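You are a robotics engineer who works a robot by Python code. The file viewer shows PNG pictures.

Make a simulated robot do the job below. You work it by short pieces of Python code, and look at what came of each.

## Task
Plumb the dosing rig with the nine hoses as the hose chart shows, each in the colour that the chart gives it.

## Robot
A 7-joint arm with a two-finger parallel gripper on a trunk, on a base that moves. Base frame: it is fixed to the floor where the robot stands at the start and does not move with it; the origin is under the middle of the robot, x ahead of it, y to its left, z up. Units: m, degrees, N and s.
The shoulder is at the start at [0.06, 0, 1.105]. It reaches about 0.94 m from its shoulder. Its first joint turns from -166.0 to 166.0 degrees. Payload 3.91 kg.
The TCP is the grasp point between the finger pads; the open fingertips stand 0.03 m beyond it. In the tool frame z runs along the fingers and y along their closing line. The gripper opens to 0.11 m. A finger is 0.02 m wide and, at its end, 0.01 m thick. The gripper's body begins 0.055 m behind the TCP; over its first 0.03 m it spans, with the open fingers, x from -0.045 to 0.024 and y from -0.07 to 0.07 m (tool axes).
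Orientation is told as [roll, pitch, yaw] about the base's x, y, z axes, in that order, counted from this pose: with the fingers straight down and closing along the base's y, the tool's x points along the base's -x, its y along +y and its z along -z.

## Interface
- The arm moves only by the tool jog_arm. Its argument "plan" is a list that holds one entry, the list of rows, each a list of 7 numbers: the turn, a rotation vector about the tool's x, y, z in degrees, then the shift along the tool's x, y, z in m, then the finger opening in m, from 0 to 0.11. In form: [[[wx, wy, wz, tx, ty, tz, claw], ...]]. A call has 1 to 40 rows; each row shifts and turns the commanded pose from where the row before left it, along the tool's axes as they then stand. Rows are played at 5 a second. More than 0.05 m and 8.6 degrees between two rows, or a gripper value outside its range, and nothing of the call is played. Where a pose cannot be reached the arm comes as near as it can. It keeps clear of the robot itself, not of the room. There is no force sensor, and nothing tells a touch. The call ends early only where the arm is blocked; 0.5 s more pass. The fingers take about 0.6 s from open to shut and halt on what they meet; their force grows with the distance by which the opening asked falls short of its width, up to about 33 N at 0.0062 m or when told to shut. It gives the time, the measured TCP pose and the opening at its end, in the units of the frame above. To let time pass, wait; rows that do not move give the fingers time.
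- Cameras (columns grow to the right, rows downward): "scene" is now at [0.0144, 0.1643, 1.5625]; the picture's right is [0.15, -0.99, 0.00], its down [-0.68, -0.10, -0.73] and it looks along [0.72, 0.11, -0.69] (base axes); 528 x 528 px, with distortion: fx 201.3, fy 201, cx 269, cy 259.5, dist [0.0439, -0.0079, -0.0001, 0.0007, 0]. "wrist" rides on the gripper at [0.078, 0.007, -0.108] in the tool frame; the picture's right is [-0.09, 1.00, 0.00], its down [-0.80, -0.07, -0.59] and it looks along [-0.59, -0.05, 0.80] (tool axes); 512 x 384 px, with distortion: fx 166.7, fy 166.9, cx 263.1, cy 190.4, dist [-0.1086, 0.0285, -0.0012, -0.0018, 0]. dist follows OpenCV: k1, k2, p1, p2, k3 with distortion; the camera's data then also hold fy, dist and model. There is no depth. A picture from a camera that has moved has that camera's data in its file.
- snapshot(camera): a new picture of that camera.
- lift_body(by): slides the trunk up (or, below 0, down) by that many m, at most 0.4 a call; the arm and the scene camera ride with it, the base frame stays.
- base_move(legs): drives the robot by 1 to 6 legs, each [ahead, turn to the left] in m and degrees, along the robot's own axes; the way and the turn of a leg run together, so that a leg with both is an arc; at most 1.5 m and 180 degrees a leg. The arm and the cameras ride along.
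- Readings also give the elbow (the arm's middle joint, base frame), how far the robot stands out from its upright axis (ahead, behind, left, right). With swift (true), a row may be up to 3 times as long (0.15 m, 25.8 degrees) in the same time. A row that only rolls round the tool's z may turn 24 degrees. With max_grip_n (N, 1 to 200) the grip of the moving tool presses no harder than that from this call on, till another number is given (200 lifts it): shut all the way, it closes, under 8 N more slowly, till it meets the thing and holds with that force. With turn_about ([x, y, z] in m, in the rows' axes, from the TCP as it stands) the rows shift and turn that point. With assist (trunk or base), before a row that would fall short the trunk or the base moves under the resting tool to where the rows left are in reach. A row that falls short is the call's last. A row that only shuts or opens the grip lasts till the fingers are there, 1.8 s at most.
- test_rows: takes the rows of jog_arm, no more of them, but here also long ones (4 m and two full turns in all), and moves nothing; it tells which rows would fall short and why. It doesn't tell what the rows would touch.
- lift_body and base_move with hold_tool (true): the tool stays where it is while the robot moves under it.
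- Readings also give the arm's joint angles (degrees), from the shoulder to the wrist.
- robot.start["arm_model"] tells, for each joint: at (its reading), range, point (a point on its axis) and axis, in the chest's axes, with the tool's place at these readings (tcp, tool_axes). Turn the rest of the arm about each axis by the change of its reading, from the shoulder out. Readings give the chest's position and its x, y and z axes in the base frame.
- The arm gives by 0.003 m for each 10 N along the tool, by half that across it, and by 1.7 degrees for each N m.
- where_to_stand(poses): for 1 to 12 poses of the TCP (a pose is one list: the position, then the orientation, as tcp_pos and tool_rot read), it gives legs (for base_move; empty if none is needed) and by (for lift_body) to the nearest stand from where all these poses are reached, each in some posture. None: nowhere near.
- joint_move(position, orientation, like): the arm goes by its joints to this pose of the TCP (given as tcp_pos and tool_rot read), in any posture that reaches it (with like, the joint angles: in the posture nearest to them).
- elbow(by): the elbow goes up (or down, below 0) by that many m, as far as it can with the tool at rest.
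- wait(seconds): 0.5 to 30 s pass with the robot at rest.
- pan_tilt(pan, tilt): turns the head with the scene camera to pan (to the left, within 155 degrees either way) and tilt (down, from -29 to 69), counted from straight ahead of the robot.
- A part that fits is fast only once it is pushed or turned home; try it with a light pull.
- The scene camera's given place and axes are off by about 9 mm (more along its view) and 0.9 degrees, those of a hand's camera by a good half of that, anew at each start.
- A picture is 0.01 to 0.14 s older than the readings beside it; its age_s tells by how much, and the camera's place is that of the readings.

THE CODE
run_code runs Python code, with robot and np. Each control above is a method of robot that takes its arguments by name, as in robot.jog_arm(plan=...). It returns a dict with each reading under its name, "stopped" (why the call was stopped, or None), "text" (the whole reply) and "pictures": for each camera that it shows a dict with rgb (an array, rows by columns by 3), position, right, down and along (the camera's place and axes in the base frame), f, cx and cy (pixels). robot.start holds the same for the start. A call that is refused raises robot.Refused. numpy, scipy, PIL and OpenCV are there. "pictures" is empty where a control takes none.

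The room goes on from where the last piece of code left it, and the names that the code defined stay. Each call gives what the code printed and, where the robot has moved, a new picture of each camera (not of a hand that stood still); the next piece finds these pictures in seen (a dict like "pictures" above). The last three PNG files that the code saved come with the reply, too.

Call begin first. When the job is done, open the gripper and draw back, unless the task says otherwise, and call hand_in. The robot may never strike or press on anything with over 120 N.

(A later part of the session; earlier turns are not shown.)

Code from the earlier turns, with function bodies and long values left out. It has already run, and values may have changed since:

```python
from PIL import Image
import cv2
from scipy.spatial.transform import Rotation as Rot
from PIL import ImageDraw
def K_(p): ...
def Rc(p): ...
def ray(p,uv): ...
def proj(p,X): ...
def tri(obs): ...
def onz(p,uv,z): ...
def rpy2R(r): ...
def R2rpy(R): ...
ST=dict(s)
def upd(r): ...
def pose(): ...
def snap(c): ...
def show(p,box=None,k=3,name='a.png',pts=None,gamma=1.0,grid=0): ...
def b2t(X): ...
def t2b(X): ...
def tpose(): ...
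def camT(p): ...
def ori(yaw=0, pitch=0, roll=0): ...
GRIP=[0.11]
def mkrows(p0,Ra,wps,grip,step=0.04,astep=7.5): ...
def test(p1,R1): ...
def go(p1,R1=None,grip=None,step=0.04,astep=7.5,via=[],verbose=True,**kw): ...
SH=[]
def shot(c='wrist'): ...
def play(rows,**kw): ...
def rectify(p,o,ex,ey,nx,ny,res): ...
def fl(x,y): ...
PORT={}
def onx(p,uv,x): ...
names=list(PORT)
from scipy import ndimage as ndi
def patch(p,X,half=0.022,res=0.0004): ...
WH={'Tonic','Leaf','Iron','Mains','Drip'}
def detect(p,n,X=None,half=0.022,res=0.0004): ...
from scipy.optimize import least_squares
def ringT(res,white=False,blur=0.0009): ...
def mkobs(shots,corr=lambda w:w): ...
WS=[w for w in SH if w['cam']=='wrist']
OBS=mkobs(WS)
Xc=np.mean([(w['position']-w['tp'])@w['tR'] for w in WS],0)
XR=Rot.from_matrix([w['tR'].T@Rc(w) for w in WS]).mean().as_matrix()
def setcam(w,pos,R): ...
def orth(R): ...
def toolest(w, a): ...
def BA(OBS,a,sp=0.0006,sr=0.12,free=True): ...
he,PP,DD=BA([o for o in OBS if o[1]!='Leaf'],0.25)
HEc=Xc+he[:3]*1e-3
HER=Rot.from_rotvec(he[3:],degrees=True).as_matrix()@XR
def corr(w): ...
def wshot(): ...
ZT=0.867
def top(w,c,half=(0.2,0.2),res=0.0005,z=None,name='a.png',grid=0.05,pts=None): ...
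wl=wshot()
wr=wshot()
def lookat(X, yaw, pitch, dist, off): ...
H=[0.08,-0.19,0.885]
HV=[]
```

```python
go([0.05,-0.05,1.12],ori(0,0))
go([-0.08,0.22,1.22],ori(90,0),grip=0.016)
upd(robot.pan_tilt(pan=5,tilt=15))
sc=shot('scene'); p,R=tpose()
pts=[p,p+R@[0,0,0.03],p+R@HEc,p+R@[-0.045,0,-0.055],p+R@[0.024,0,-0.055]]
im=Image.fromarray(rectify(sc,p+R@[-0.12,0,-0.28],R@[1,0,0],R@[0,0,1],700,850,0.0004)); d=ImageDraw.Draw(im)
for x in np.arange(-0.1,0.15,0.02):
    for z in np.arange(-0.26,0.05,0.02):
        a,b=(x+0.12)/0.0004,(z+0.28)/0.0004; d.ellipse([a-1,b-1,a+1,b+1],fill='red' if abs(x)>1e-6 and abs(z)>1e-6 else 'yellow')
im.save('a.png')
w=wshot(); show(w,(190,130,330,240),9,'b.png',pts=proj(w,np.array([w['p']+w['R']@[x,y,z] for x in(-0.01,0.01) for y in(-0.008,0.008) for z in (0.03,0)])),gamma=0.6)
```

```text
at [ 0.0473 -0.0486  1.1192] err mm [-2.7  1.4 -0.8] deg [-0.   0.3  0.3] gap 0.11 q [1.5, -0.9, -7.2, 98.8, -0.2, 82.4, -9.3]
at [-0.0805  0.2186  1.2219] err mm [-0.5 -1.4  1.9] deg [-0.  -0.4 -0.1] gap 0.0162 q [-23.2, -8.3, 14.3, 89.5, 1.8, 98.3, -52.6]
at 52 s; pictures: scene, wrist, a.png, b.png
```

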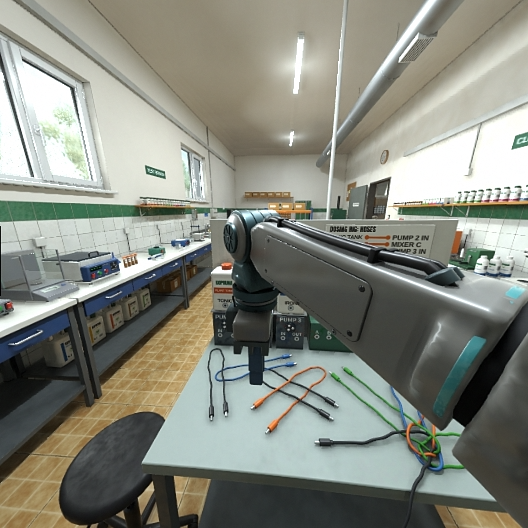

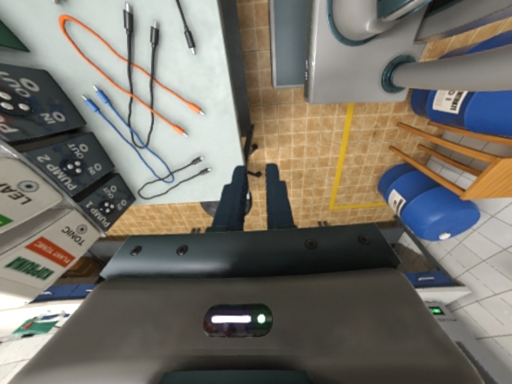

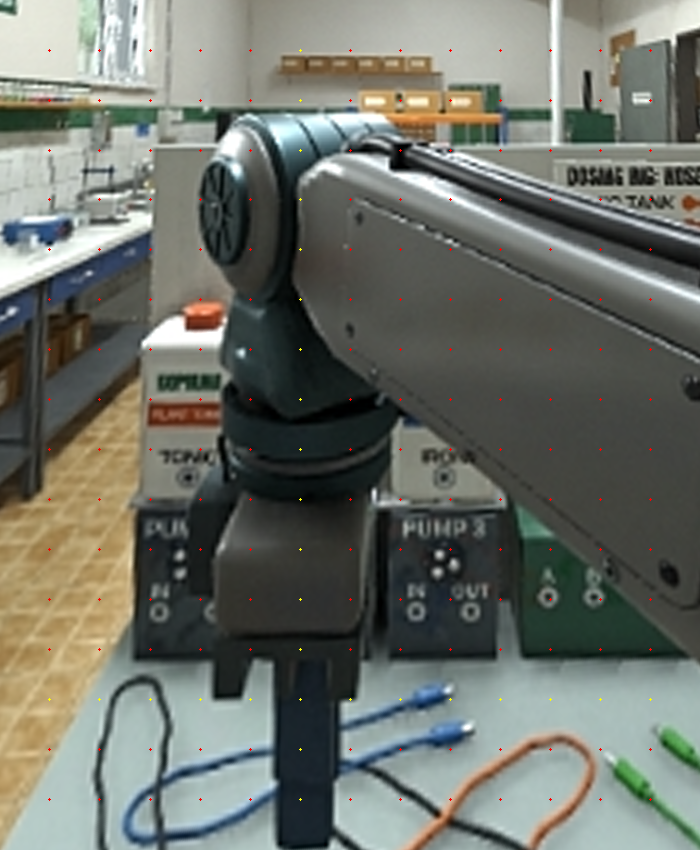

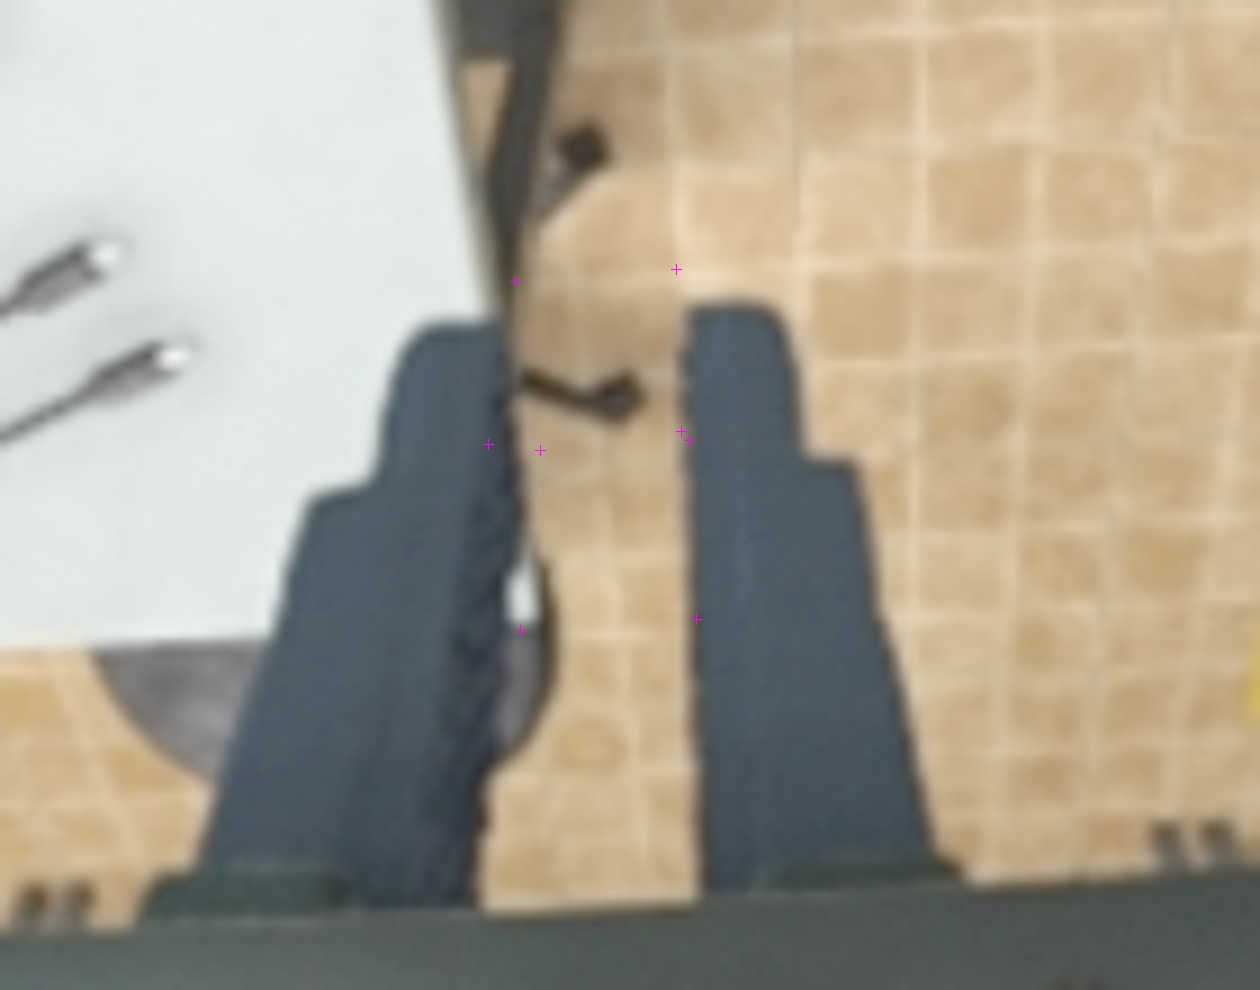

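```python
upd(robot.pan_tilt(pan=-3,tilt=45))
def rigx(v): return 0.4177+(-v)*0.0045 if v<0 else 0.4177-v*0.0035
for i,v in [(2,-0.04),(14,0.15),(12,0.3),(7,-0.15),(9,-0.05),(4,-0.15),(3,0.29),(13,0.29)]:
    w=corr(SH[i]); a=rectify(w,[rigx(v),v+0.02,0.885],[0,-1,0],[0,0,-1],200,150,0.0002).astype(float).mean((1,2))
    g=np.gradient(a); k=g.argmax(); kk=np.arange(max(k-8,0),min(k+9,150)); print(i,v,0.885-0.0002*(kk*g[kk]).sum()/g[kk].sum())
go([0.1,0.3,1.08],ori(0,0),grip=0.11)
p_,R_=lookat([0.27,0.36,0.87],0,0,0.24,0); go(p_,R_); w1=wshot(); top(w1,(0.27,0.33),(0.15,0.2),0.0003,name='a.png')
```

```text
2 -0.04 0.8653966715470962
14 0.15 0.8655499867689865
12 0.3 0.8651618287998746
7 -0.15 0.8674120620409026
9 -0.05 0.8666030467163168
4 -0.15 0.8665706097987315
3 0.29 0.8660943968534383
13 0.29 0.8661997595887703
at [0.1003 0.2989 1.0782] err mm [ 0.3 -1.1 -1.8] deg [-0.2  0.4  0.2] gap 0.1099 q [-26.6, 20.8, 10.5, 77.9, -3.7, 82.0, 36.6]
  >> out of reach, approached as far as the arm can: row 5 (row 5: the arm is stretched; short by 0.009 m and 0.0 degrees)
at [0.2666 0.3348 1.0295] err mm [-79.2 -14.3  24.3] deg [ 0.3 -0.2  0.2] gap 0.1099 q [-27.7, 63.2, 11.5, 9.5, -10.4, 107.3, 29.2]
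at 58 s; pictures: scene, wrist, a.png
```

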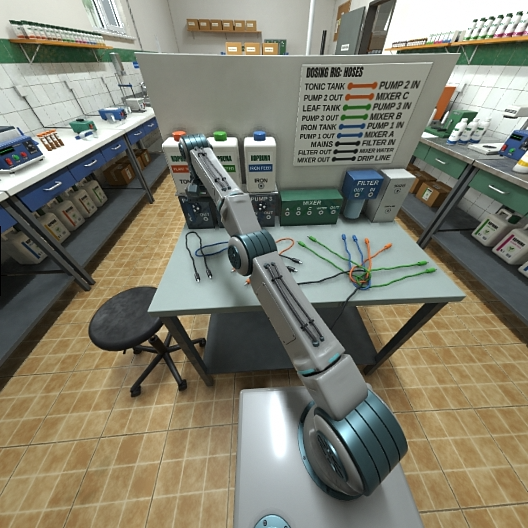

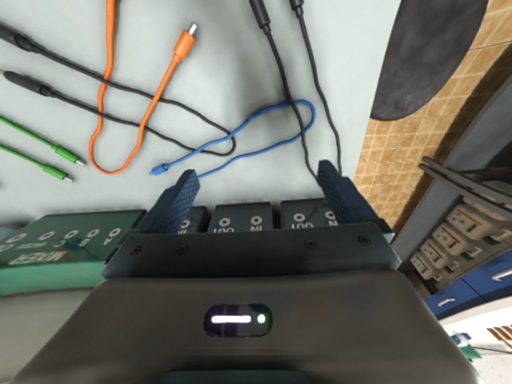

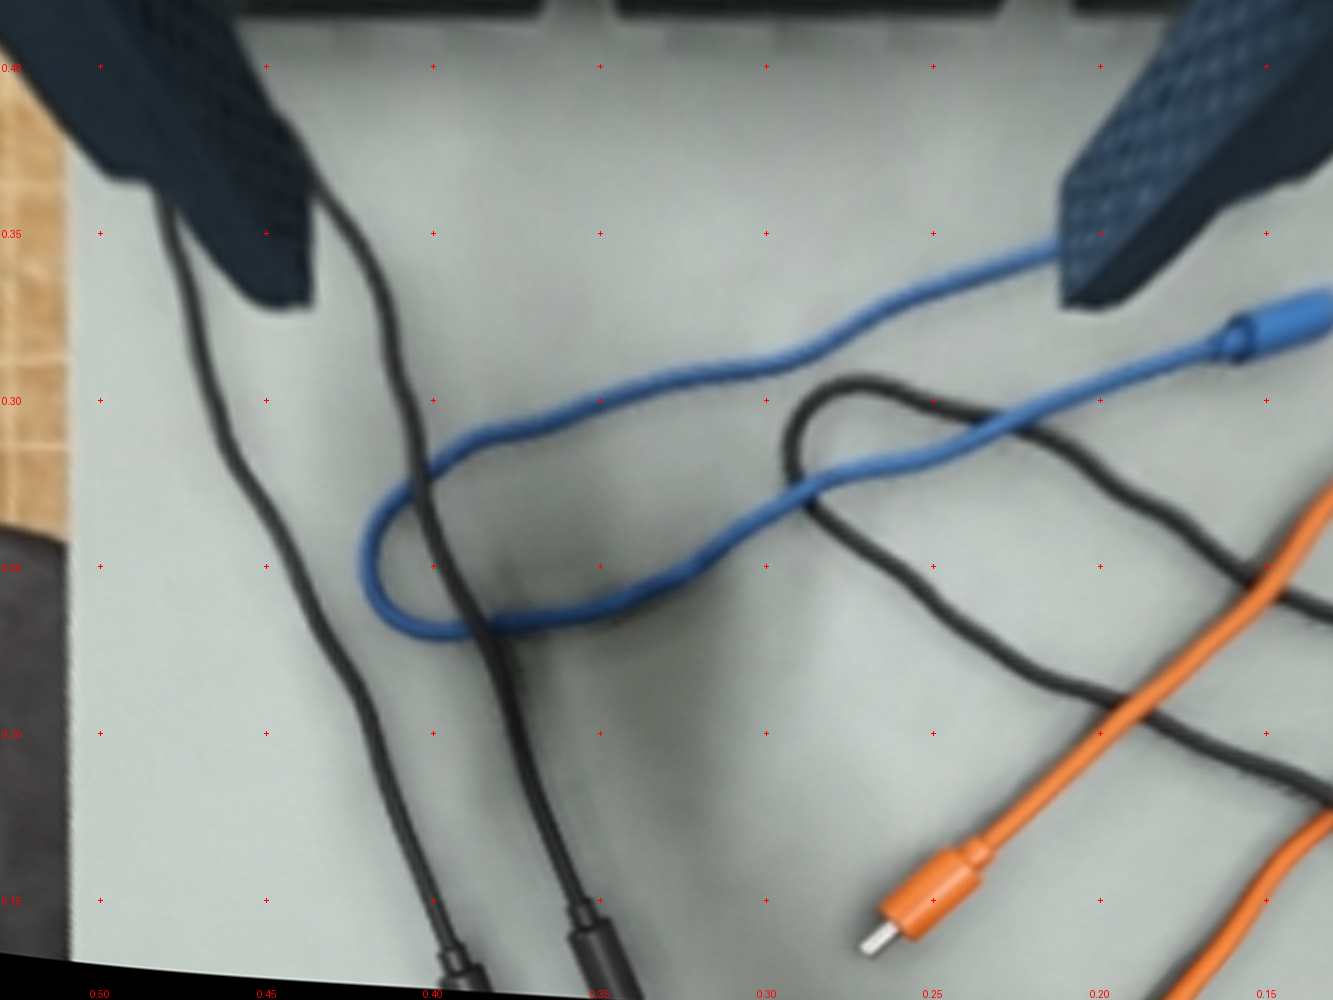

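```python
ZT=0.866; RIGX=0.416
def gpts(gap):
    P=[[x,s_*(gap/2+t),z] for x in(-.01,.01) for s_ in(-1,1) for t,z in((0,.03),(.01,.03),(.016,0.005))]
    nf=len(P)
    P+=[[x,y,z] for x in(-.045,.024) for y in(-.075,.075) for z in(-.055,-.125)]
    P+=[[0.076+x,0.011+y,-0.105+z] for x in(-.022,.022) for y in(-.02,.02) for z in(-.022,.018)]
    P+=[[.055*np.cos(a),.055*np.sin(a),z] for a in np.arange(8)*np.pi/4 for z in(-.16,-.25)]
    return np.array(P),nf
def clear(p,R,gap):
    P,nf=gpts(gap); X=p+P@R.T
    dt=np.where((X[:,0]>-0.02)&(abs(X[:,1])<0.53),X[:,2]-ZT,1)
    dr=np.where(X[:,2]<1.33,RIGX-X[:,0],0.50-X[:,0])
    return dict(ft=dt[:nf].min(),bt=dt[nf:].min(),fr=dr[:nf].min(),br=dr[nf:].min())
def interp(p0,Ra,wps,step=0.01):
    out=[];p=p0;R=Ra
    for p1,R1 in wps:
        p1=np.array(p1,float); R1=R if R1 is None else R1
        rv=Rot.from_matrix(R.T@R1).as_rotvec(); n=int(max(1,np.linalg.norm(p1-p)/step,np.linalg.norm(rv)/0.05))
        out+=[(p+(p1-p)*i/n,R@Rot.from_rotvec(rv*i/n).as_matrix()) for i in range(1,n+1)]
        p,R=p1,R1
    return out
class Stop(Exception): pass
def go(p1,R1=None,grip=None,step=0.04,astep=7.5,via=[],verbose=True,lim={},frm=None,**kw):
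    if grip is not None: GRIP[0]=grip
    p0,Ra=tpose() if frm is None else frm
    if R1 is None: R1=via[-1][1] if via and via[-1][1] is not None else Ra
    if p1 is None: p1=p0
    p1=np.array(p1,float); wps=list(via)+[(p1,R1)]
    L=dict(ft=0.0005,bt=0.008,fr=0.002,br=0.008); L.update(lim)
    gap=max(GRIP[0],ST['finger_gap']); c0=clear(p0,Ra,gap)
    for p,R in interp(p0,Ra,wps):
        c=clear(p,R,gap)
        for k in L:
            if c[k]<min(L[k],c0[k]-0.0005): raise Stop(f'clearance {k} {c[k]:.4f} at {p}')
    tr=mkrows(p0,Ra,wps,GRIP[0],0.06,12)
    if len(tr)<=40 and not kw.get('assist'):
        t=robot.test_rows(plan=[tr])['text']
        if 'every row is in reach' not in t: raise Stop(t)
    r=play(mkrows(p0,Ra,wps,GRIP[0],step,astep),**kw)
    p,R=tpose()
    if verbose: print('at',p,'err',np.round((p-p1)*1000,1),np.round(np.degrees(Rot.from_matrix(R@R1.T).as_rotvec()),1),'gap',ST['finger_gap'],'q',np.round(ST['joint angles']).astype(int))
    if r.get('stopped'): raise Stop(r['stopped'])
    return r
def rel(d,R1=None,**kw): return go(tpose()[0]+np.array(d),R1,**kw)
def grip(g,n=1,**kw):
    GRIP[0]=g; r=play([[0,0,0,0,0,0,g]]*n,**kw); print('gap',ST['finger_gap']); return r
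def plugview(w,c,hd,z=None,L=0.05,W=0.025,res=0.0002):
    # rectified along the plug: heading to the right
    z=ZT+0.008 if z is None else z
    h=np.array([np.cos(np.radians(hd)),np.sin(np.radians(hd)),0]); l=np.array([-h[1],h[0],0])
    o=np.array([c[0],c[1],z])-L*h+W*l
    im=Image.fromarray(rectify(w,o,h,-l,int(2*L/res),int(2*W/res),res)); d=ImageDraw.Draw(im)
    for a in np.arange(0,2*L,0.01):
        for b in np.arange(W%0.01,2*W,0.01): d.ellipse([a/res-1,b/res-1,a/res+1,b/res+1],fill='red' if abs(a-L)>1e-6 and abs(b-W)>1e-6 else 'yellow')
    return np.array(im)
c=np.array([0.149,0.252,0.874]); V=[]
go([0.15,0.3,1.03],ori(0,0))
for yaw,pitch,off,dist in [(45,0,0,0.165),(45,20,45,0.17),(-45,10,25,0.165)]:
    p_,R_=lookat(c,yaw,pitch,dist,off); go(p_,R_); V.append(wshot())
Image.fromarray(np.vstack([plugview(w,c,133,res=0.000125) for w in V])).save('a.png')
```

```text
at [0.15   0.3009 1.0292] err [ 0.   0.9 -0.8] [-0.2 -0.1  0.2] gap 0.1099 q [-25  28   9  75  -5  78  34]
at [0.2099 0.2977 0.9344] err [-0.4 -0.2  0.2] [-0.1  0.4 -0.3] gap 0.1099 q [-18  41  17  70 -11  71 -10]
at [0.1472 0.2344 0.921 ] err [-0.2 -0.7 -0.6] [ 0.1 -0.8 -0.3] gap 0.1099 q [ -3  21  23 109  -2  32 -20]
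at [0.1584 0.2269 0.9335] err [ 0.7 -1.1  0. ] [0.1 0.2 0.6] gap 0.1099 q [-33  26  -7  94  -8  57  75]
at 65 s; pictures: scene, wrist, a.png
```

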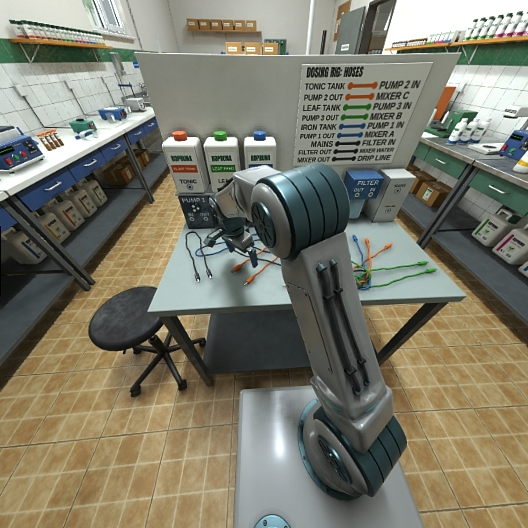

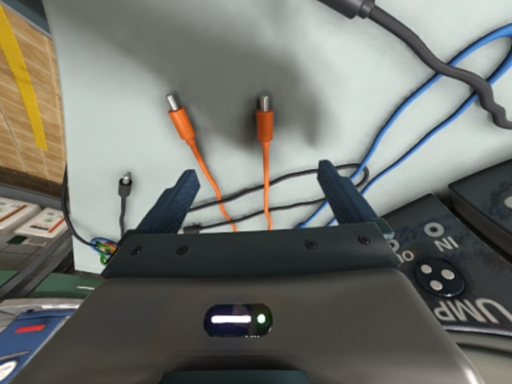

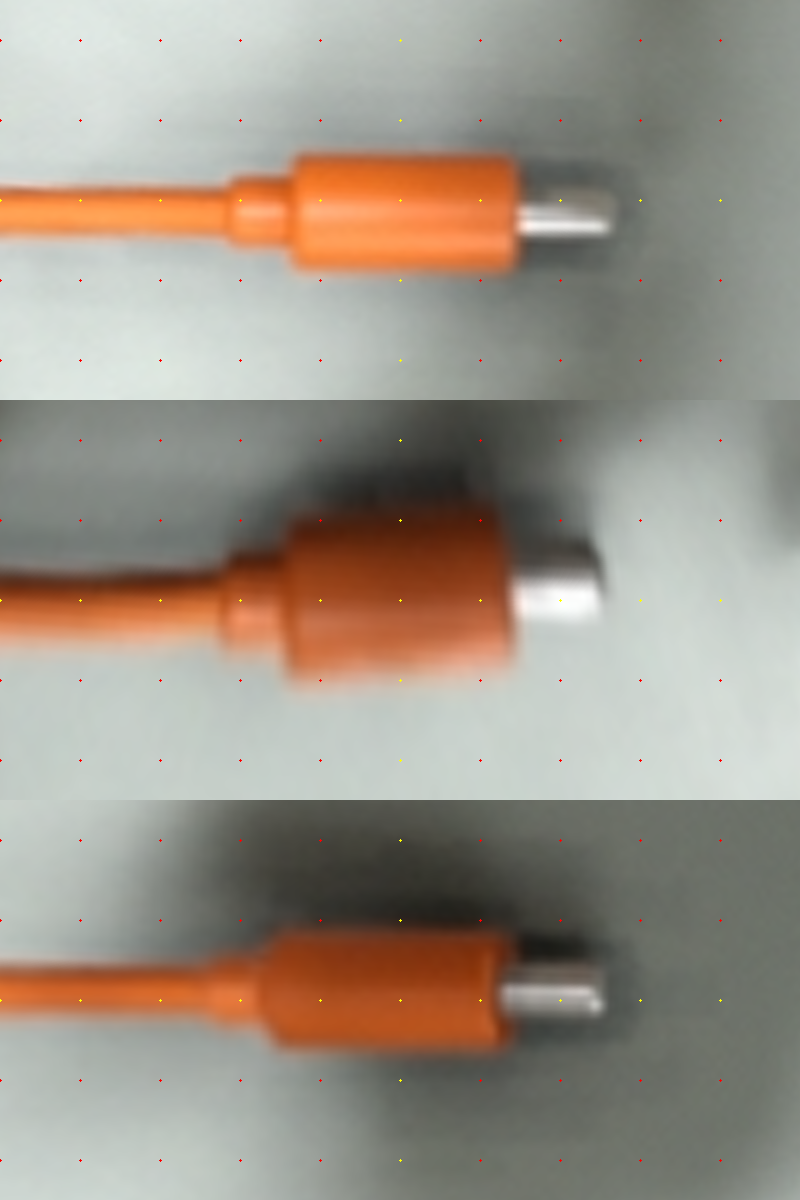

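```python
from scipy.spatial import ConvexHull
PARTS=dict(barrel=(-0.014,0.014,0.007),relief=(-0.022,-0.014,0.0043),stem=(0.014,0.026,0.003),hose=(-0.030,-0.022,0.003))
def dirv(hd,el=0): 
    hd,el=np.radians([hd,el]); return np.array([np.cos(hd)*np.cos(el),np.sin(hd)*np.cos(el),np.sin(el)])
def cylpts(c,a,part,n=24):
    s0,s1,r=PARTS[part]; e1=np.cross(a,[0.01,0.02,1]); e1/=np.linalg.norm(e1); e2=np.cross(a,e1); t=np.arange(n)*2*np.pi/n
    ring=r*(np.cos(t)[:,None]*e1+np.sin(t)[:,None]*e2)
    return np.r_[c+s0*a+ring,c+s1*a+ring]
def sdist(w,c,a,part,UV):
    h=ConvexHull(proj(w,cylpts(c,a,part))); return (UV@h.equations[:,:2].T+h.equations[:,2]).max(1)
def fness(rgb,col):
    a=rgb.astype(float)+4; r,g,b=a[...,0],a[...,1],a[...,2]
    if col=='o': return np.clip((r-b)/(r+b)/0.55,0,1)
    if col=='g': return np.clip((g-b)/(g+b)/0.38,0,1)
    if col=='b': return np.clip((b-r)/(b+r)/0.36,0,1)
    return np.clip((120-a.mean(-1))/55,0,1)
def fitplug(w,c,hd,col,z=None,search=0.012,hs=20):
    z=ZT+0.007 if z is None else z
    F=fness(w['rgb'],col); x=np.array([c[0],c[1],hd],float)
    uv=proj(w,np.array([c[0],c[1],z])); sc_=np.linalg.norm(proj(w,np.array([[c[0]+.01,c[1],z],[c[0],c[1]+.01,z]]))-uv,axis=1).max()/0.01
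    h=int(sc_*(0.032+search)); U,V_=np.meshgrid(np.arange(max(0,int(uv[0])-h),min(512,int(uv[0])+h)),np.arange(max(0,int(uv[1])-h),min(384,int(uv[1])+h)))
    UV=np.c_[U.ravel(),V_.ravel()].astype(float); Fv=F[V_.ravel(),U.ravel()]
    def sd(x,UV): 
        c_=np.array([x[0],x[1],z]);a=dirv(x[2]); return np.min([sdist(w,c_,a,k,UV) for k in('barrel','relief','hose')],0)
    # coarse search in the rectified picture
    res=0.001;n=int((0.035+search)/res); wf=dict(w);wf['rgb']=F.astype(np.float32); best=(-9,)
    for hh in np.arange(hd-hs,hd+hs+1,4):
        a=dirv(hh);l=np.array([-a[1],a[0],0]); o=np.array([c[0],c[1],z])-n*res*(a+l)
        I=rectify(wf,o,a,l,2*n+1,2*n+1,res); yy,xx=np.mgrid[-12:13,-30:31]
        T=(((abs(xx)<=14)&(abs(yy)<=7))|((xx<0)&(abs(yy)<=3))).astype(np.float32)
        m=cv2.matchTemplate(I,T,cv2.TM_CCOEFF_NORMED); J,I_=np.mgrid[:m.shape[0],:m.shape[1]]
        m[np.hypot(I_+30-n,J+12-n)*res>search]=-1; j,i=np.unravel_index(m.argmax(),m.shape)
        if m[j,i]>best[0]: best=(m[j,i],o+(i+30)*res*a+(j+12)*res*l,hh)
    x=np.array([best[1][0],best[1][1],best[2]])
    for it in range(2):
        d=sd(x,UV); cc=np.array([x[0],x[1],z]); sel=(abs(d)<3)&(sdist(w,cc,dirv(x[2]),'barrel',UV)<0.007*sc_)
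        S=least_squares(lambda y:1/(1+np.exp(np.clip(sd(y*[.001,.001,1],UV[sel])/0.45,-30,30)))-Fv[sel],x*[1000,1000,1],diff_step=None,x_scale=1,loss='soft_l1',f_scale=0.2,jac='3-point')
        x=S.x*[.001,.001,1]
    return np.array([x[0],x[1],z]),x[2],float(best[0])
def overlay(w,c,a,k=8,half=40,gamma=0.8,extra=None,ctr=None):
    uv=proj(w,c) if ctr is None else np.array(ctr); box=[int(uv[0]-half),int(uv[1]-half),int(uv[0])+half,int(uv[1])+half]
    im=show(w,box,k,None,gamma=gamma); d=ImageDraw.Draw(im)
    for part in('barrel','relief','stem'):
        P=proj(w,cylpts(c,a,part)); P=P[ConvexHull(P).vertices]; P=(P+.5-box[:2])*k
        d.line([tuple(q) for q in np.r_[P,P[:1]]],fill='magenta')
    for E in extra or []:
        P=(proj(w,E)+.5-box[:2])*k; d.line([tuple(q) for q in np.r_[P,P[:1]]],fill='cyan')
    return im.rotate(180)
for w in V: print(fitplug(w,c,133,'o'))
go([0.13,0.347,0.97],ori(20,0),grip=0.04)
w=wshot(); cc,hd,q=fitplug(w,[0.13,0.347],-160,'k'); print(cc,hd,q); overlay(w,cc,dirv(hd)).save('a.png')
```

```text
(array([0.1497, 0.2534, 0.873 ]), np.float64(132.71704535647208), 0.9400935769081116)
(array([0.1484, 0.2507, 0.873 ]), np.float64(138.82083769653855), 0.8390489220619202)
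(array([0.1491, 0.2497, 0.873 ]), np.float64(133.21110375614143), 0.9272895455360413)
at [0.1299 0.35   0.969 ] err [-0.1  3.  -1. ] [-0.3  0.2 -0.4] gap 0.0396 q [-29  32  12  78  -7  70  21]
[0.1252 0.3497 0.873 ] -157.7285415098797 0.6924828886985779
at 67 s; pictures: scene, wrist, a.png
```

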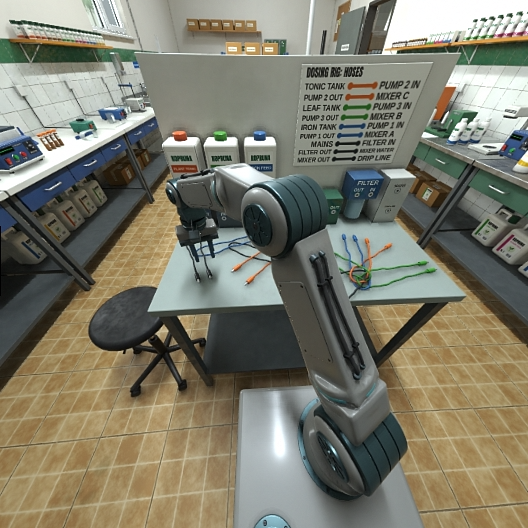

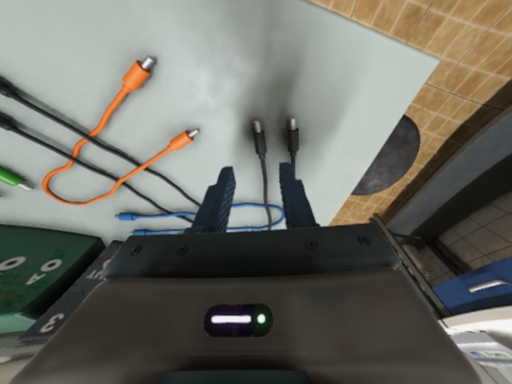

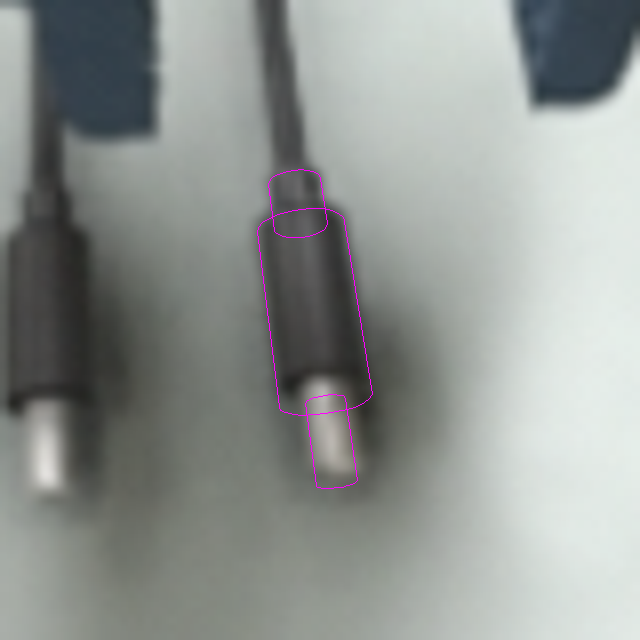

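```python
def shot(c='wrist'):
    p=camT(snap(c)); p['tp'],p['tR']=tpose(); p['gap']=ST['finger_gap']; p['cam']=c; p['st']={k:v for k,v in ST.items() if k not in('text','arm_model')}; p['id']=len(SH); SH.append(p); return p
def locate(w,skip=(),sp=0.002,sr=0.25,verbose=False,half=0.028):
    # refine the pose of a (corrected) wrist picture on the port rings
    ob=[]
    for n in names:
        if n in skip: continue
        uv=proj(w,PORT[n]); d=PORT[n]-w['position']; dist=np.linalg.norm(d)
        if not(12<uv[0]<500 and 10<uv[1]<222) or dist>0.45 or d[0]/dist<0.4: continue
        uv2,sc,a=detect(w,n,half=half)
        if sc>(0.8 if n in WH else 0.94): ob.append((n,uv2))
    if not ob: return None
    P=np.array([PORT[n] for n,_ in ob]);U=np.array([u for _,u in ob])
    def mk(x):
        p=w['p']+x[:3]*1e-3;R=Rot.from_rotvec(x[3:],degrees=True).as_matrix()@w['R']; q=setcam(w,p+R@HEc,R@HER);q['p']=p;q['R']=R;return q
    S=least_squares(lambda x:np.r_[((proj(mk(x),P)-U)/0.08).ravel(),x[:3]*1e-3/sp,x[3:]/sr],np.zeros(6),loss='soft_l1',f_scale=2)
    q=mk(S.x); q['ob']=dict(ob); q['res']=proj(q,P)-U; q['dx']=S.x
    if verbose: print('located on',[n for n,_ in ob],'dx',np.round(S.x,2),'rms',q['res'].std().round(3))
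    return q
go([0.2,0.1,1.0],ori(0,30),grip=0.014)
go([0.37,0.075,0.955],ori(0,30))
LOG=[];cum=np.zeros(3)
q0=locate(wshot(),verbose=True); Rn=ori(0,30)
for d in [(0,0,0),(0,1,0),(0,1,0),(0,-1,0),(0,-.5,0),(0,0,1),(0,0,.5),(0,0,-1),(0,0,-1),(2,0,0),(-2,0,0),(0,-10,0),(0,10,0),(-20,0,20),(20,0,-20),(0,0,0)]:
    d=np.array(d)*1e-3; cum+=d
    play([[0,0,0,*map(float,Rn.T@d),0.014]]); w=wshot(); q=locate(w); LOG.append(q)
    print(cum*1e3,'vis-cmd',np.round((q['p']-q0['p']-cum)*1e3,2),'read-cmd',np.round((w['tp']-q0['tp']-cum)*1e3,2),'rot',np.round(Rot.from_matrix(q['R']@q0['R'].T).as_rotvec(degrees=True),2),len(q['ob']),ST['chest position'],ST['chest axes'][0][1],ST['t'])
```

```text
at [0.2021 0.0989 1.0002] err [ 2.1 -1.1  0.2] [0.3 0.  0.2] gap 0.0136 q [-12  12   0 108 -10  31  18]
at [0.3696 0.0762 0.9543] err [-0.4  1.2 -0.7] [-0.3  0.1  0.2] gap 0.0136 q [-6 38  1 75 -7 38 10]
located on ['B', 'C', 'Mout', 'P2in', 'P2out', 'P3in', 'P3out', 'W'] dx [-0.51 -2.08  0.2   0.37  0.04 -0.04] rms 0.038
[0. 0. 0.] vis-cmd [ 0.11  1.38 -0.65] read-cmd [-0.19  0.07  0.  ] rot [-0.37 -0.1   0.03] 8 [0.1116, 0.0405, 0.9552] 0.3459 70.9
[0. 1. 0.] vis-cmd [ 0.01  0.18 -0.45] read-cmd [-0.19 -0.93 -0.1 ] rot [-0.36 -0.1   0.01] 8 [0.1116, 0.0406, 0.9552] 0.3459 71.2
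[0. 2. 0.] vis-cmd [0.16 0.59 0.36] read-cmd [-0.8  -1.27 -0.4 ] rot [-0.35 -0.08 -0.01] 8 [0.1117, 0.0407, 0.9552] 0.3459 71.8
[0. 1. 0.] vis-cmd [ 0.24  0.7  -0.25] read-cmd [-0.55 -1.33 -0.1 ] rot [-0.35 -0.08 -0.01] 8 [0.1116, 0.0407, 0.9552] 0.3459 72.3
[0.  0.5 0. ] vis-cmd [ 0.17 -0.04  0.45] read-cmd [-0.73 -1.3   0.3 ] rot [-0.34 -0.09 -0.02] 8 [0.1116, 0.0407, 0.9552] 0.3459 72.9
[0.  0.5 1. ] vis-cmd [ 0.31  0.05 -0.35] read-cmd [-0.66 -1.96  0.1 ] rot [-0.36 -0.1  -0.01] 8 [0.1116, 0.0407, 0.9552] 0.3459 73.4
[0.  0.5 1.5] vis-cmd [ 0.36  0.17 -0.3 ] read-cmd [-0.66 -1.96 -0.3 ] rot [-0.35 -0.12 -0.01] 8 [0.1116, 0.0407, 0.9552] 0.3459 73.7
[0.  0.5 0.5] vis-cmd [0.35 0.17 0.7 ] read-cmd [-0.66 -1.96  0.7 ] rot [-0.35 -0.12 -0.01] 8 [0.1116, 0.0407, 0.9552] 0.3459 74.0
[ 0.   0.5 -0.5] vis-cmd [0.47 0.23 0.65] read-cmd [ 0.45 -2.16  0.9 ] rot [-0.35 -0.06 -0.01] 8 [0.1117, 0.0407, 0.9552] 0.3459 74.5
[ 2.   0.5 -0.5] vis-cmd [0.67 0.21 0.56] read-cmd [-1.39 -2.86  1.9 ] rot [-0.35 -0.07 -0.02] 8 [0.1116, 0.0407, 0.9552] 0.3459 75.0
[ 0.   0.5 -0.5] vis-cmd [ 0.82 -0.63  0.19] read-cmd [ 0.43 -2.48 -0.4 ] rot [-0.34 -0.08 -0.  ] 8 [0.1115, 0.0406, 0.9552] 0.3459 75.5
[ 0.  -9.5 -0.5] vis-cmd [ 0.13 -0.37  1.06] read-cmd [-1.39 -3.33  2.  ] rot [-0.33 -0.05 -0.06] 8 [0.1116, 0.0405, 0.9552] 0.3459 76.1
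[ 0.   0.5 -0.5] vis-cmd [ 0.67 -0.34  0.9 ] read-cmd [-0.33 -1.66  0.2 ] rot [-0.38 -0.12  0.01] 8 [0.1116, 0.0406, 0.9552] 0.3459 76.7
[-20.    0.5  19.5] vis-cmd [ 0.41 -0.66  0.74] read-cmd [ 0.17 -2.68  1.  ] rot [-0.35 -0.08 -0.01] 8 [0.1117, 0.0407, 0.9552] 0.3459 77.9
[ 0.   0.5 -0.5] vis-cmd [ 0.83 -0.62 -0.42] read-cmd [ 0.26 -2.95  0.1 ] rot [-0.35 -0.09 -0.01] 8 [0.1117, 0.0407, 0.9552] 0.3459 79.3
[ 0.   0.5 -0.5] vis-cmd [ 0.85 -0.6  -0.56] read-cmd [ 0.26 -2.95 -0.  ] rot [-0.35 -0.09 -0.01] 8 [0.1116, 0.0407, 0.9552] 0.3459 79.5
at 80 s; pictures: scene, wrist
```

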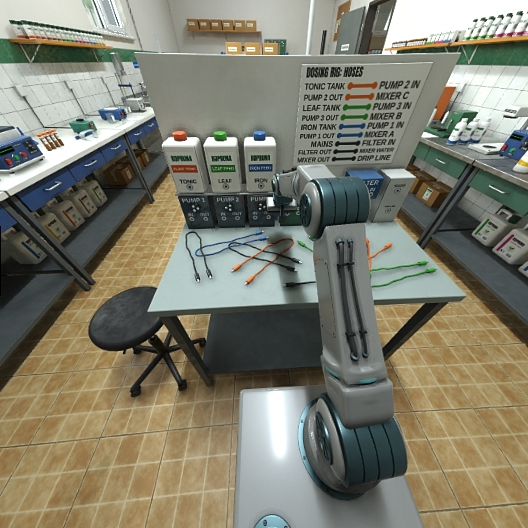

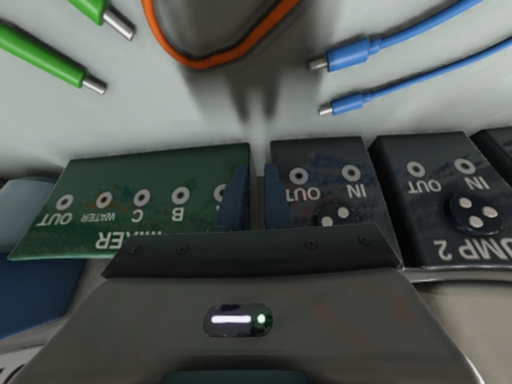

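```python
CMD=[LOG[-1]['p']+[0,0.0003,0.0006],LOG[-1]['R'].copy()]
IGN=('t:','tcp_pos','tool_rot','finger_gap','joint angles','elbow','trunk travel','robot x','stands out','chest','head pan','joints allow')
def resync(): CMD[0],CMD[1]=tpose()
def play(rows,**kw):
    r=None
    for i in range(0,len(rows),40):
        r=upd(robot.jog_arm(plan=[rows[i:i+40]],**kw))
        extra=[l for l in r['text'].split('\n') if not any(l.startswith(k) for k in IGN)]
        if extra: print('  >>',' | '.join(extra)[:600])
        for row in rows[i:i+40]:
            CMD[0]=CMD[0]+CMD[1]@np.array(row[3:6]); CMD[1]=CMD[1]@Rot.from_rotvec(row[:3],degrees=True).as_matrix()
        if r.get('stopped') or any('short' in l for l in extra): resync(); raise Stop(str(r.get('stopped'))+' '.join(extra))
    return r
def go(p1,R1=None,grip=None,step=0.04,astep=7.5,via=[],verbose=True,lim={},**kw):
    p0,Ra=CMD[0].copy(),CMD[1].copy(); g=GRIP[0] if grip is None else grip
    if R1 is None: R1=via[-1][1] if via and via[-1][1] is not None else Ra
    if p1 is None: p1=p0
    p1=np.array(p1,float); wps=list(via)+[(p1,R1)]
    L=dict(ft=0.0004,bt=0.008,fr=0.002,br=0.008); L.update(lim)
    gap=max(g,ST['finger_gap']); c0=clear(p0,Ra,gap)
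    for p,R in interp(p0,Ra,wps):
        c=clear(p,R,gap)
        for k in L:
            if c[k]<min(L[k],c0[k]-0.0005): raise Stop(f'clearance {k} {c[k]:.4f} at {p}')
    tr=mkrows(p0,Ra,wps,g,0.06,12)
    if len(tr)<=40 and not kw.get('assist'):
        t=robot.test_rows(plan=[tr])['text']
        if 'every row is in reach' not in t: raise Stop(t)
    GRIP[0]=g
    r=play(mkrows(p0,Ra,wps,g,step,astep),**kw)
    p,R=tpose()
    if verbose: print('at',p,'err',np.round((p-p1)*1000,1),np.round(np.degrees(Rot.from_matrix(R@R1.T).as_rotvec()),1),'gap',ST['finger_gap'],'q',np.round(ST['joint angles']).astype(int))
    return r
def rel(d,R1=None,**kw): return go(CMD[0]+np.array(d),R1,**kw)
def wait(t=0.5): upd(robot.wait(seconds=t))
def wshot(settle=True):
    if settle: wait(0.5)
    w=shot('wrist'); w['cmd']=(CMD[0].copy(),CMD[1].copy()); return corr(w)
def fness(rgb,col):
    a=rgb.astype(float)+4; r,g,b=a[...,0],a[...,1],a[...,2]
    if col=='o': return np.clip((r-b)/(r+b)/0.55,0,1)
    if col=='g': return np.clip((g-b)/(g+b)/0.38,0,1)
    if col=='b': return np.clip((b-r)/(b+r)/0.36,0,1)
    return np.clip((120-a.mean(-1))/50,0,1)*np.clip(1-(g-(r+b)/2-1.5)/4,0,1)
def grasppose(c,hd,pitch,back=0.003,flip=False,dz=0.001):
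    # TCP pose for a plug lying at c, heading hd; the pad's middle is 'back' behind the barrel's middle
    R=ori(hd+(180 if flip else 0),pitch); t=np.radians(abs(pitch)); zt=ZT+dz+0.03*np.cos(t)+0.01*np.sin(t)
    g=np.array(c)-back*dirv(hd); s_=(zt-g[2])/np.cos(t)
    return g-s_*R[:,2],R
go([0.2,0.2,1.0],ori(0,10),grip=0.032)
go([0.127,0.349,0.96],ori(22,0))
w=wshot(); cc,hd,q=fitplug(w,[0.127,0.349],-158,'k'); print(cc,hd,q); overlay(w,cc,dirv(hd),k=6).save('a.png')
p_,R_=grasppose(cc,hd,0,flip=True,dz=0.0015)
go(p_+[0,0,0.02],R_); go(p_,step=0.01); w=wshot(); print(w['p']-p_)
grip(0.0); w2=wshot()
Image.fromarray(np.hstack([np.array(overlay(x,cc,dirv(hd),k=7)) for x in(w,w2)])).save('b.png')
```

```text
at [0.1987 0.1999 0.9994] err [-1.3 -0.1 -0.6] [ 0.2 -0.2 -0.3] gap 0.0318 q [-19  24   3  87  -5  60  24]
at [0.1285 0.3492 0.9627] err [1.5 0.2 2.7] [-0.  -0.2 -0.1] gap 0.0318 q [-30  32  11  80  -6  69  19]
[0.1269 0.3481 0.873 ] -156.83699449401024 0.881121814250946
at [0.1309 0.3512 0.9201] err [1.3 1.9 2.6] [ 0.   0.  -0.5] gap 0.0318 q [-29  34  11  83  -7  63  18]
at [0.1302 0.3501 0.8994] err [0.6 0.8 1.9] [ 0.   0.  -0.5] gap 0.0318 q [-30  36  10  84  -7  61  18]
[0.0006 0.0008 0.0022]
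gap 0.0134
at 87 s; pictures: scene, wrist, a.png, b.png
```

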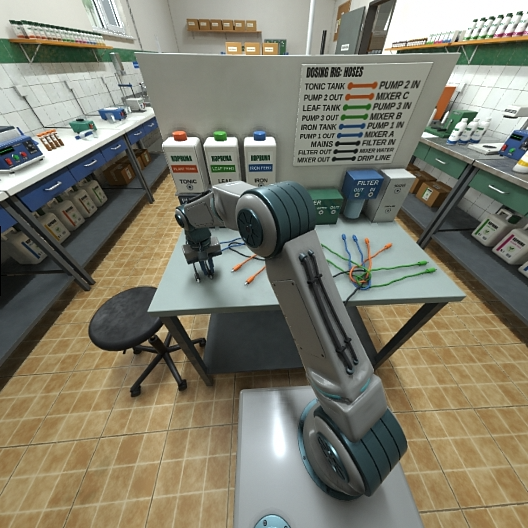

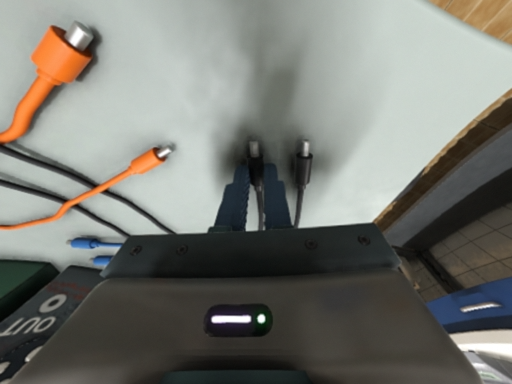

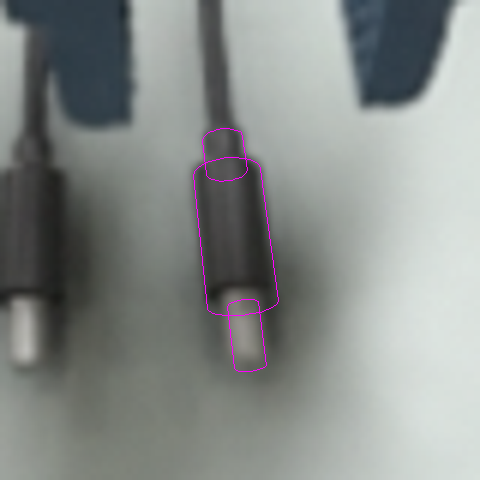

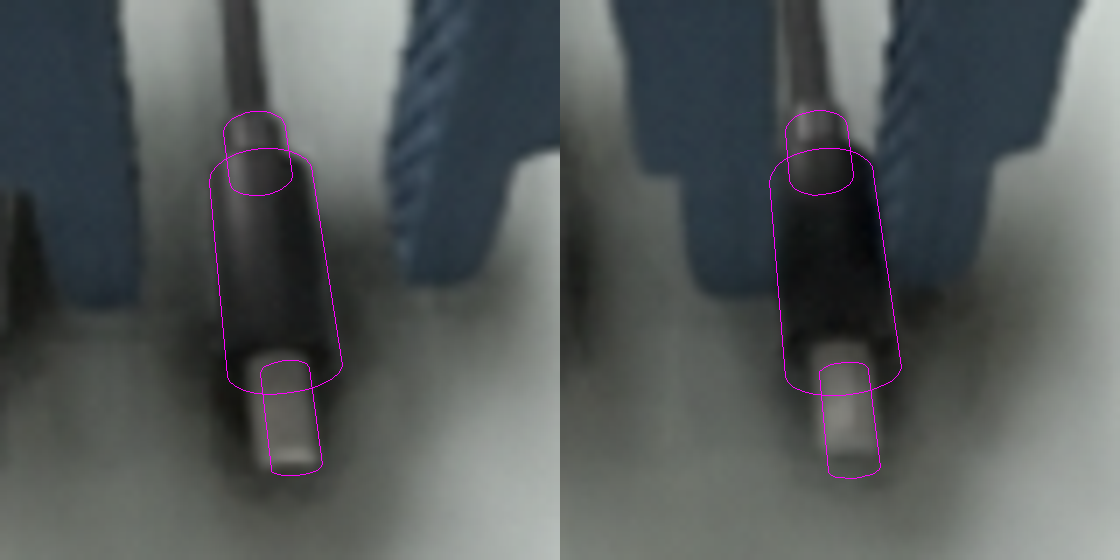

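```python
def sshot(): return shot('scene')
def sview(sc,c,half=70,k=4):
    uv=proj(sc,np.array(c,float)); return np.array(show(sc,(int(uv[0])-half,int(uv[1])-half,int(uv[0])+half,int(uv[1])+half),k,None))
upd(robot.pan_tilt(pan=15,tilt=35))
ims=[]
for P in ([0.13,0.35,1.0],[0.15,0.37,1.15],[0.13,0.35,1.27]):
    go(P,step=0.025,assist='trunk'); wait(); sc=sshot(); ims.append(sview(sc,[0.2,0.36,1.05],90,3))
Image.fromarray(np.hstack(ims)).save('a.png'); print(ST['trunk travel left (down, up)'])
```

```text
at [0.1291 0.3512 1.001 ] err [-0.9  1.2  1. ] [0.  0.  0.1] gap 0.0134 q [-29  31  11  75  -6  75  17]
at [0.1512 0.371  1.152 ] err [1.2 1.  2. ] [0.  0.  0.1] gap 0.0134 q [-34  42  11  31  -7 108  16]
  >> moved under the tool (ahead, left, up): [0.0, 0.0, 0.2]
at [0.1306 0.3486 1.2708] err [ 0.6 -1.4  0.8] [0.1 0.  0.1] gap 0.0134 q [-29  30  12  65  -6  86  17]
[-0.6, 0.01]
at 99 s; pictures: scene, wrist, a.png
```

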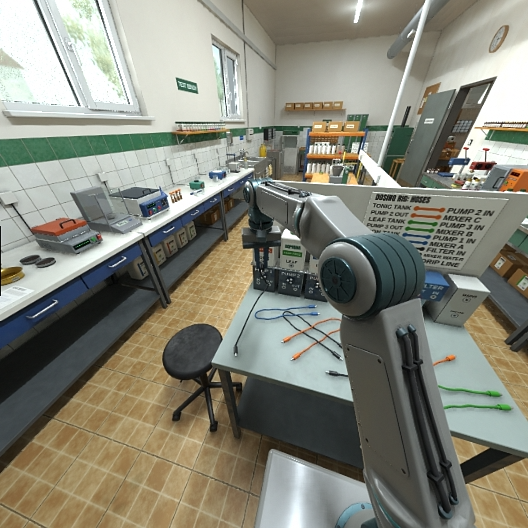

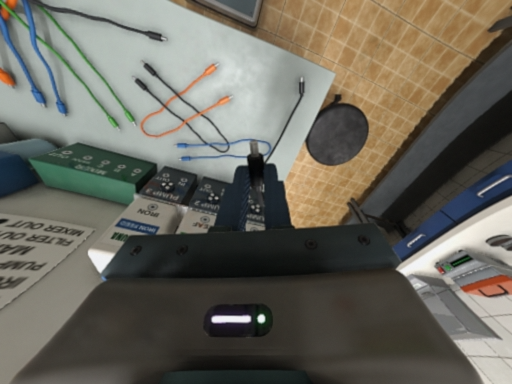

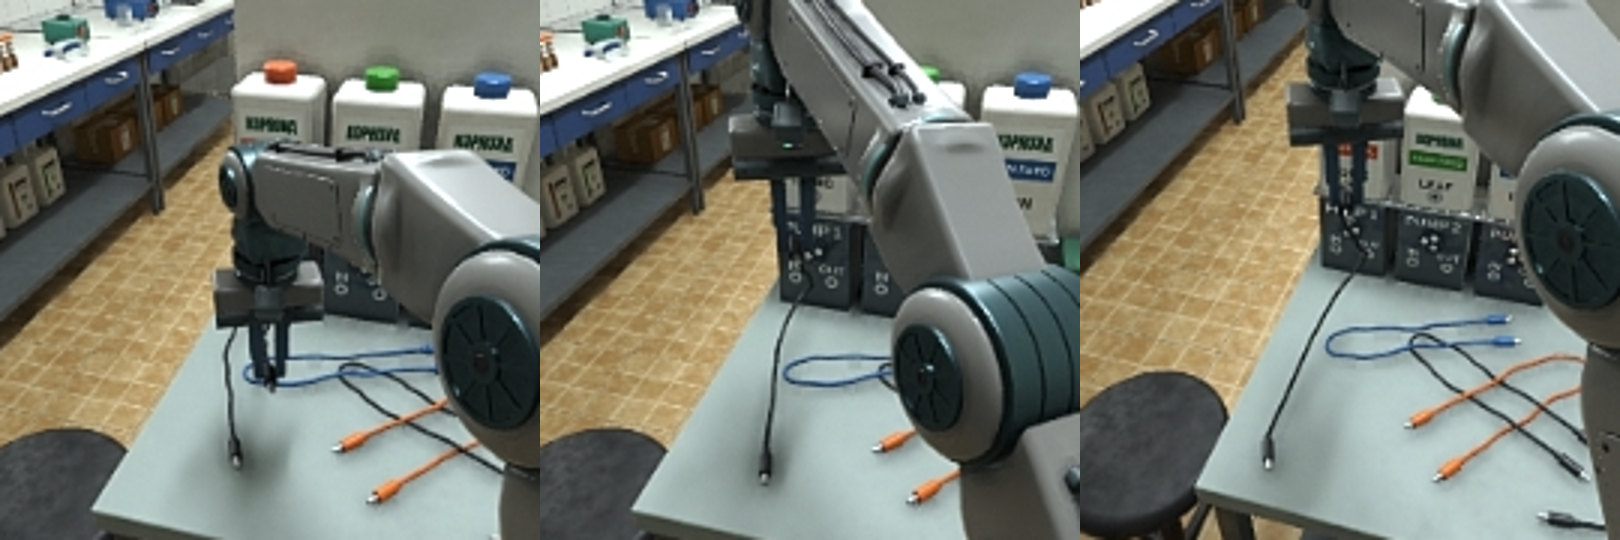

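```python
ims=[]
for P,R_ in (([0.13,0.37,1.3],ori(-30,0)),([0.12,0.40,1.3],ori(-80,0))):
    go(P,R_,step=0.025,astep=5); wait(); sc=sshot(); ims.append(sview(sc,[0.15,0.33,1.05],90,4))
Image.fromarray(np.hstack(ims)).save('a.png')
```

```text
at [0.1314 0.3703 1.3012] err [1.4 0.3 1.2] [ 0.3  0.2 -0.3] gap 0.0134 q [-37  33   2  55  -1  92  69]
at [0.1218 0.3996 1.3005] err [ 1.8 -0.4  0.5] [0.2 0.1 0.1] gap 0.0134 q [-44  35  -6  50   4  94 119]
at 107 s; pictures: scene, wrist, a.png
```

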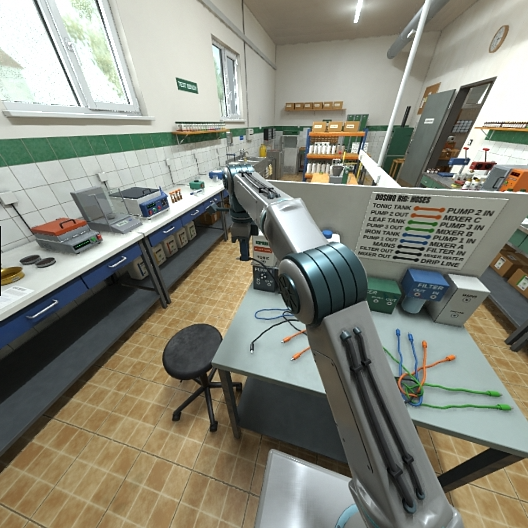

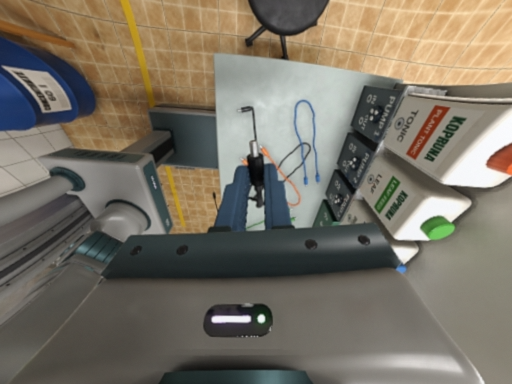

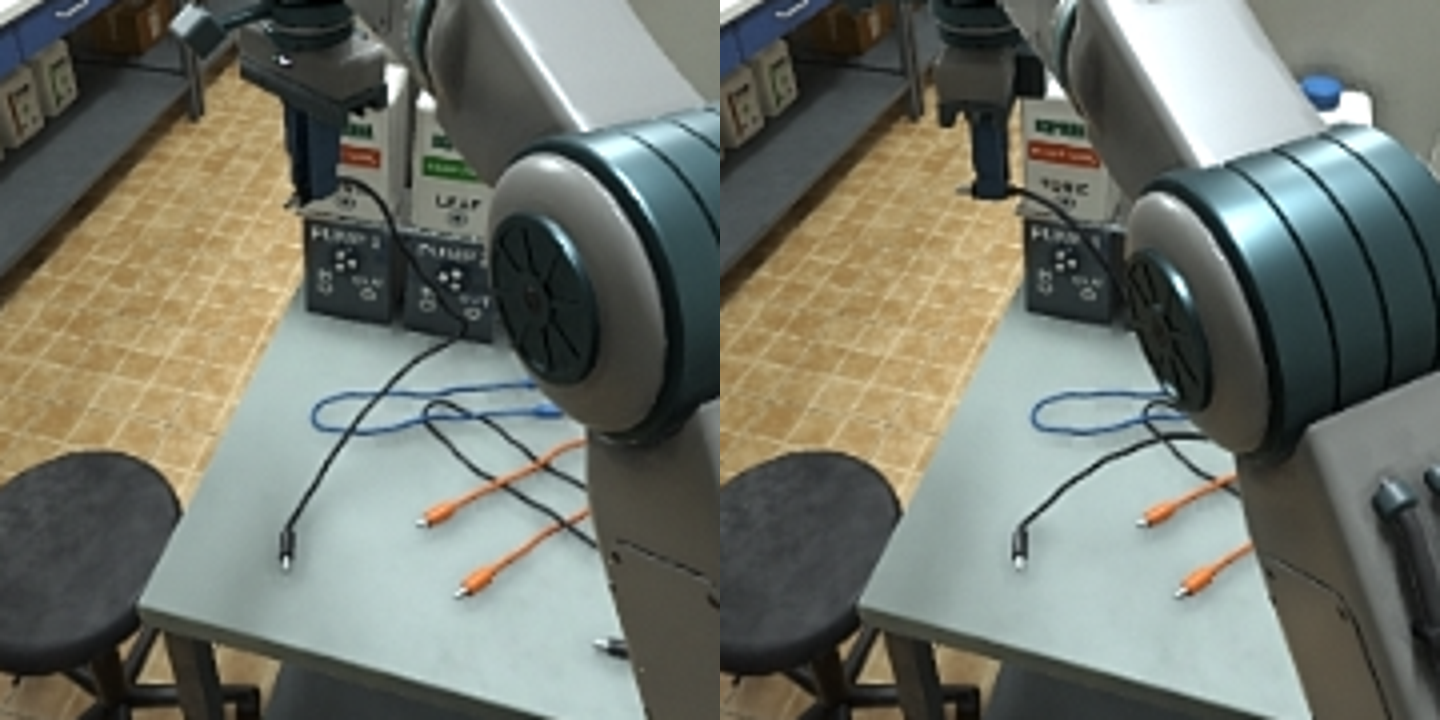

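```python
ims=[]
for P,R_ in (([0.12,0.44,1.2],ori(0,0)),([0.10,0.45,1.02],ori(0,0)),([0.08,0.455,0.93],ori(0,0))):
    go(P,R_,step=0.025,astep=5); wait(); sc=sshot(); ims.append(sview(sc,[0.2,0.4,0.98],70,4))
Image.fromarray(np.hstack(ims)).save('a.png')
```

```text
at [0.1213 0.4406 1.2025] err [1.3 0.6 2.5] [ 0.1  0.2 -0.3] gap 0.0134 q [-39  40   9  59  -5  82  47]
at [0.1017 0.4509 1.0218] err [1.7 0.9 1.8] [ 0.1  0.2 -0.3] gap 0.0134 q [-41  47   8  76  -6  57  50]
at [0.0827 0.4546 0.9306] err [ 2.7 -0.4  0.6] [ 0.1  0.2 -0.3] gap 0.0134 q [-43  54   6  80  -7  47  52]
at 116 s; pictures: scene, wrist, a.png
```

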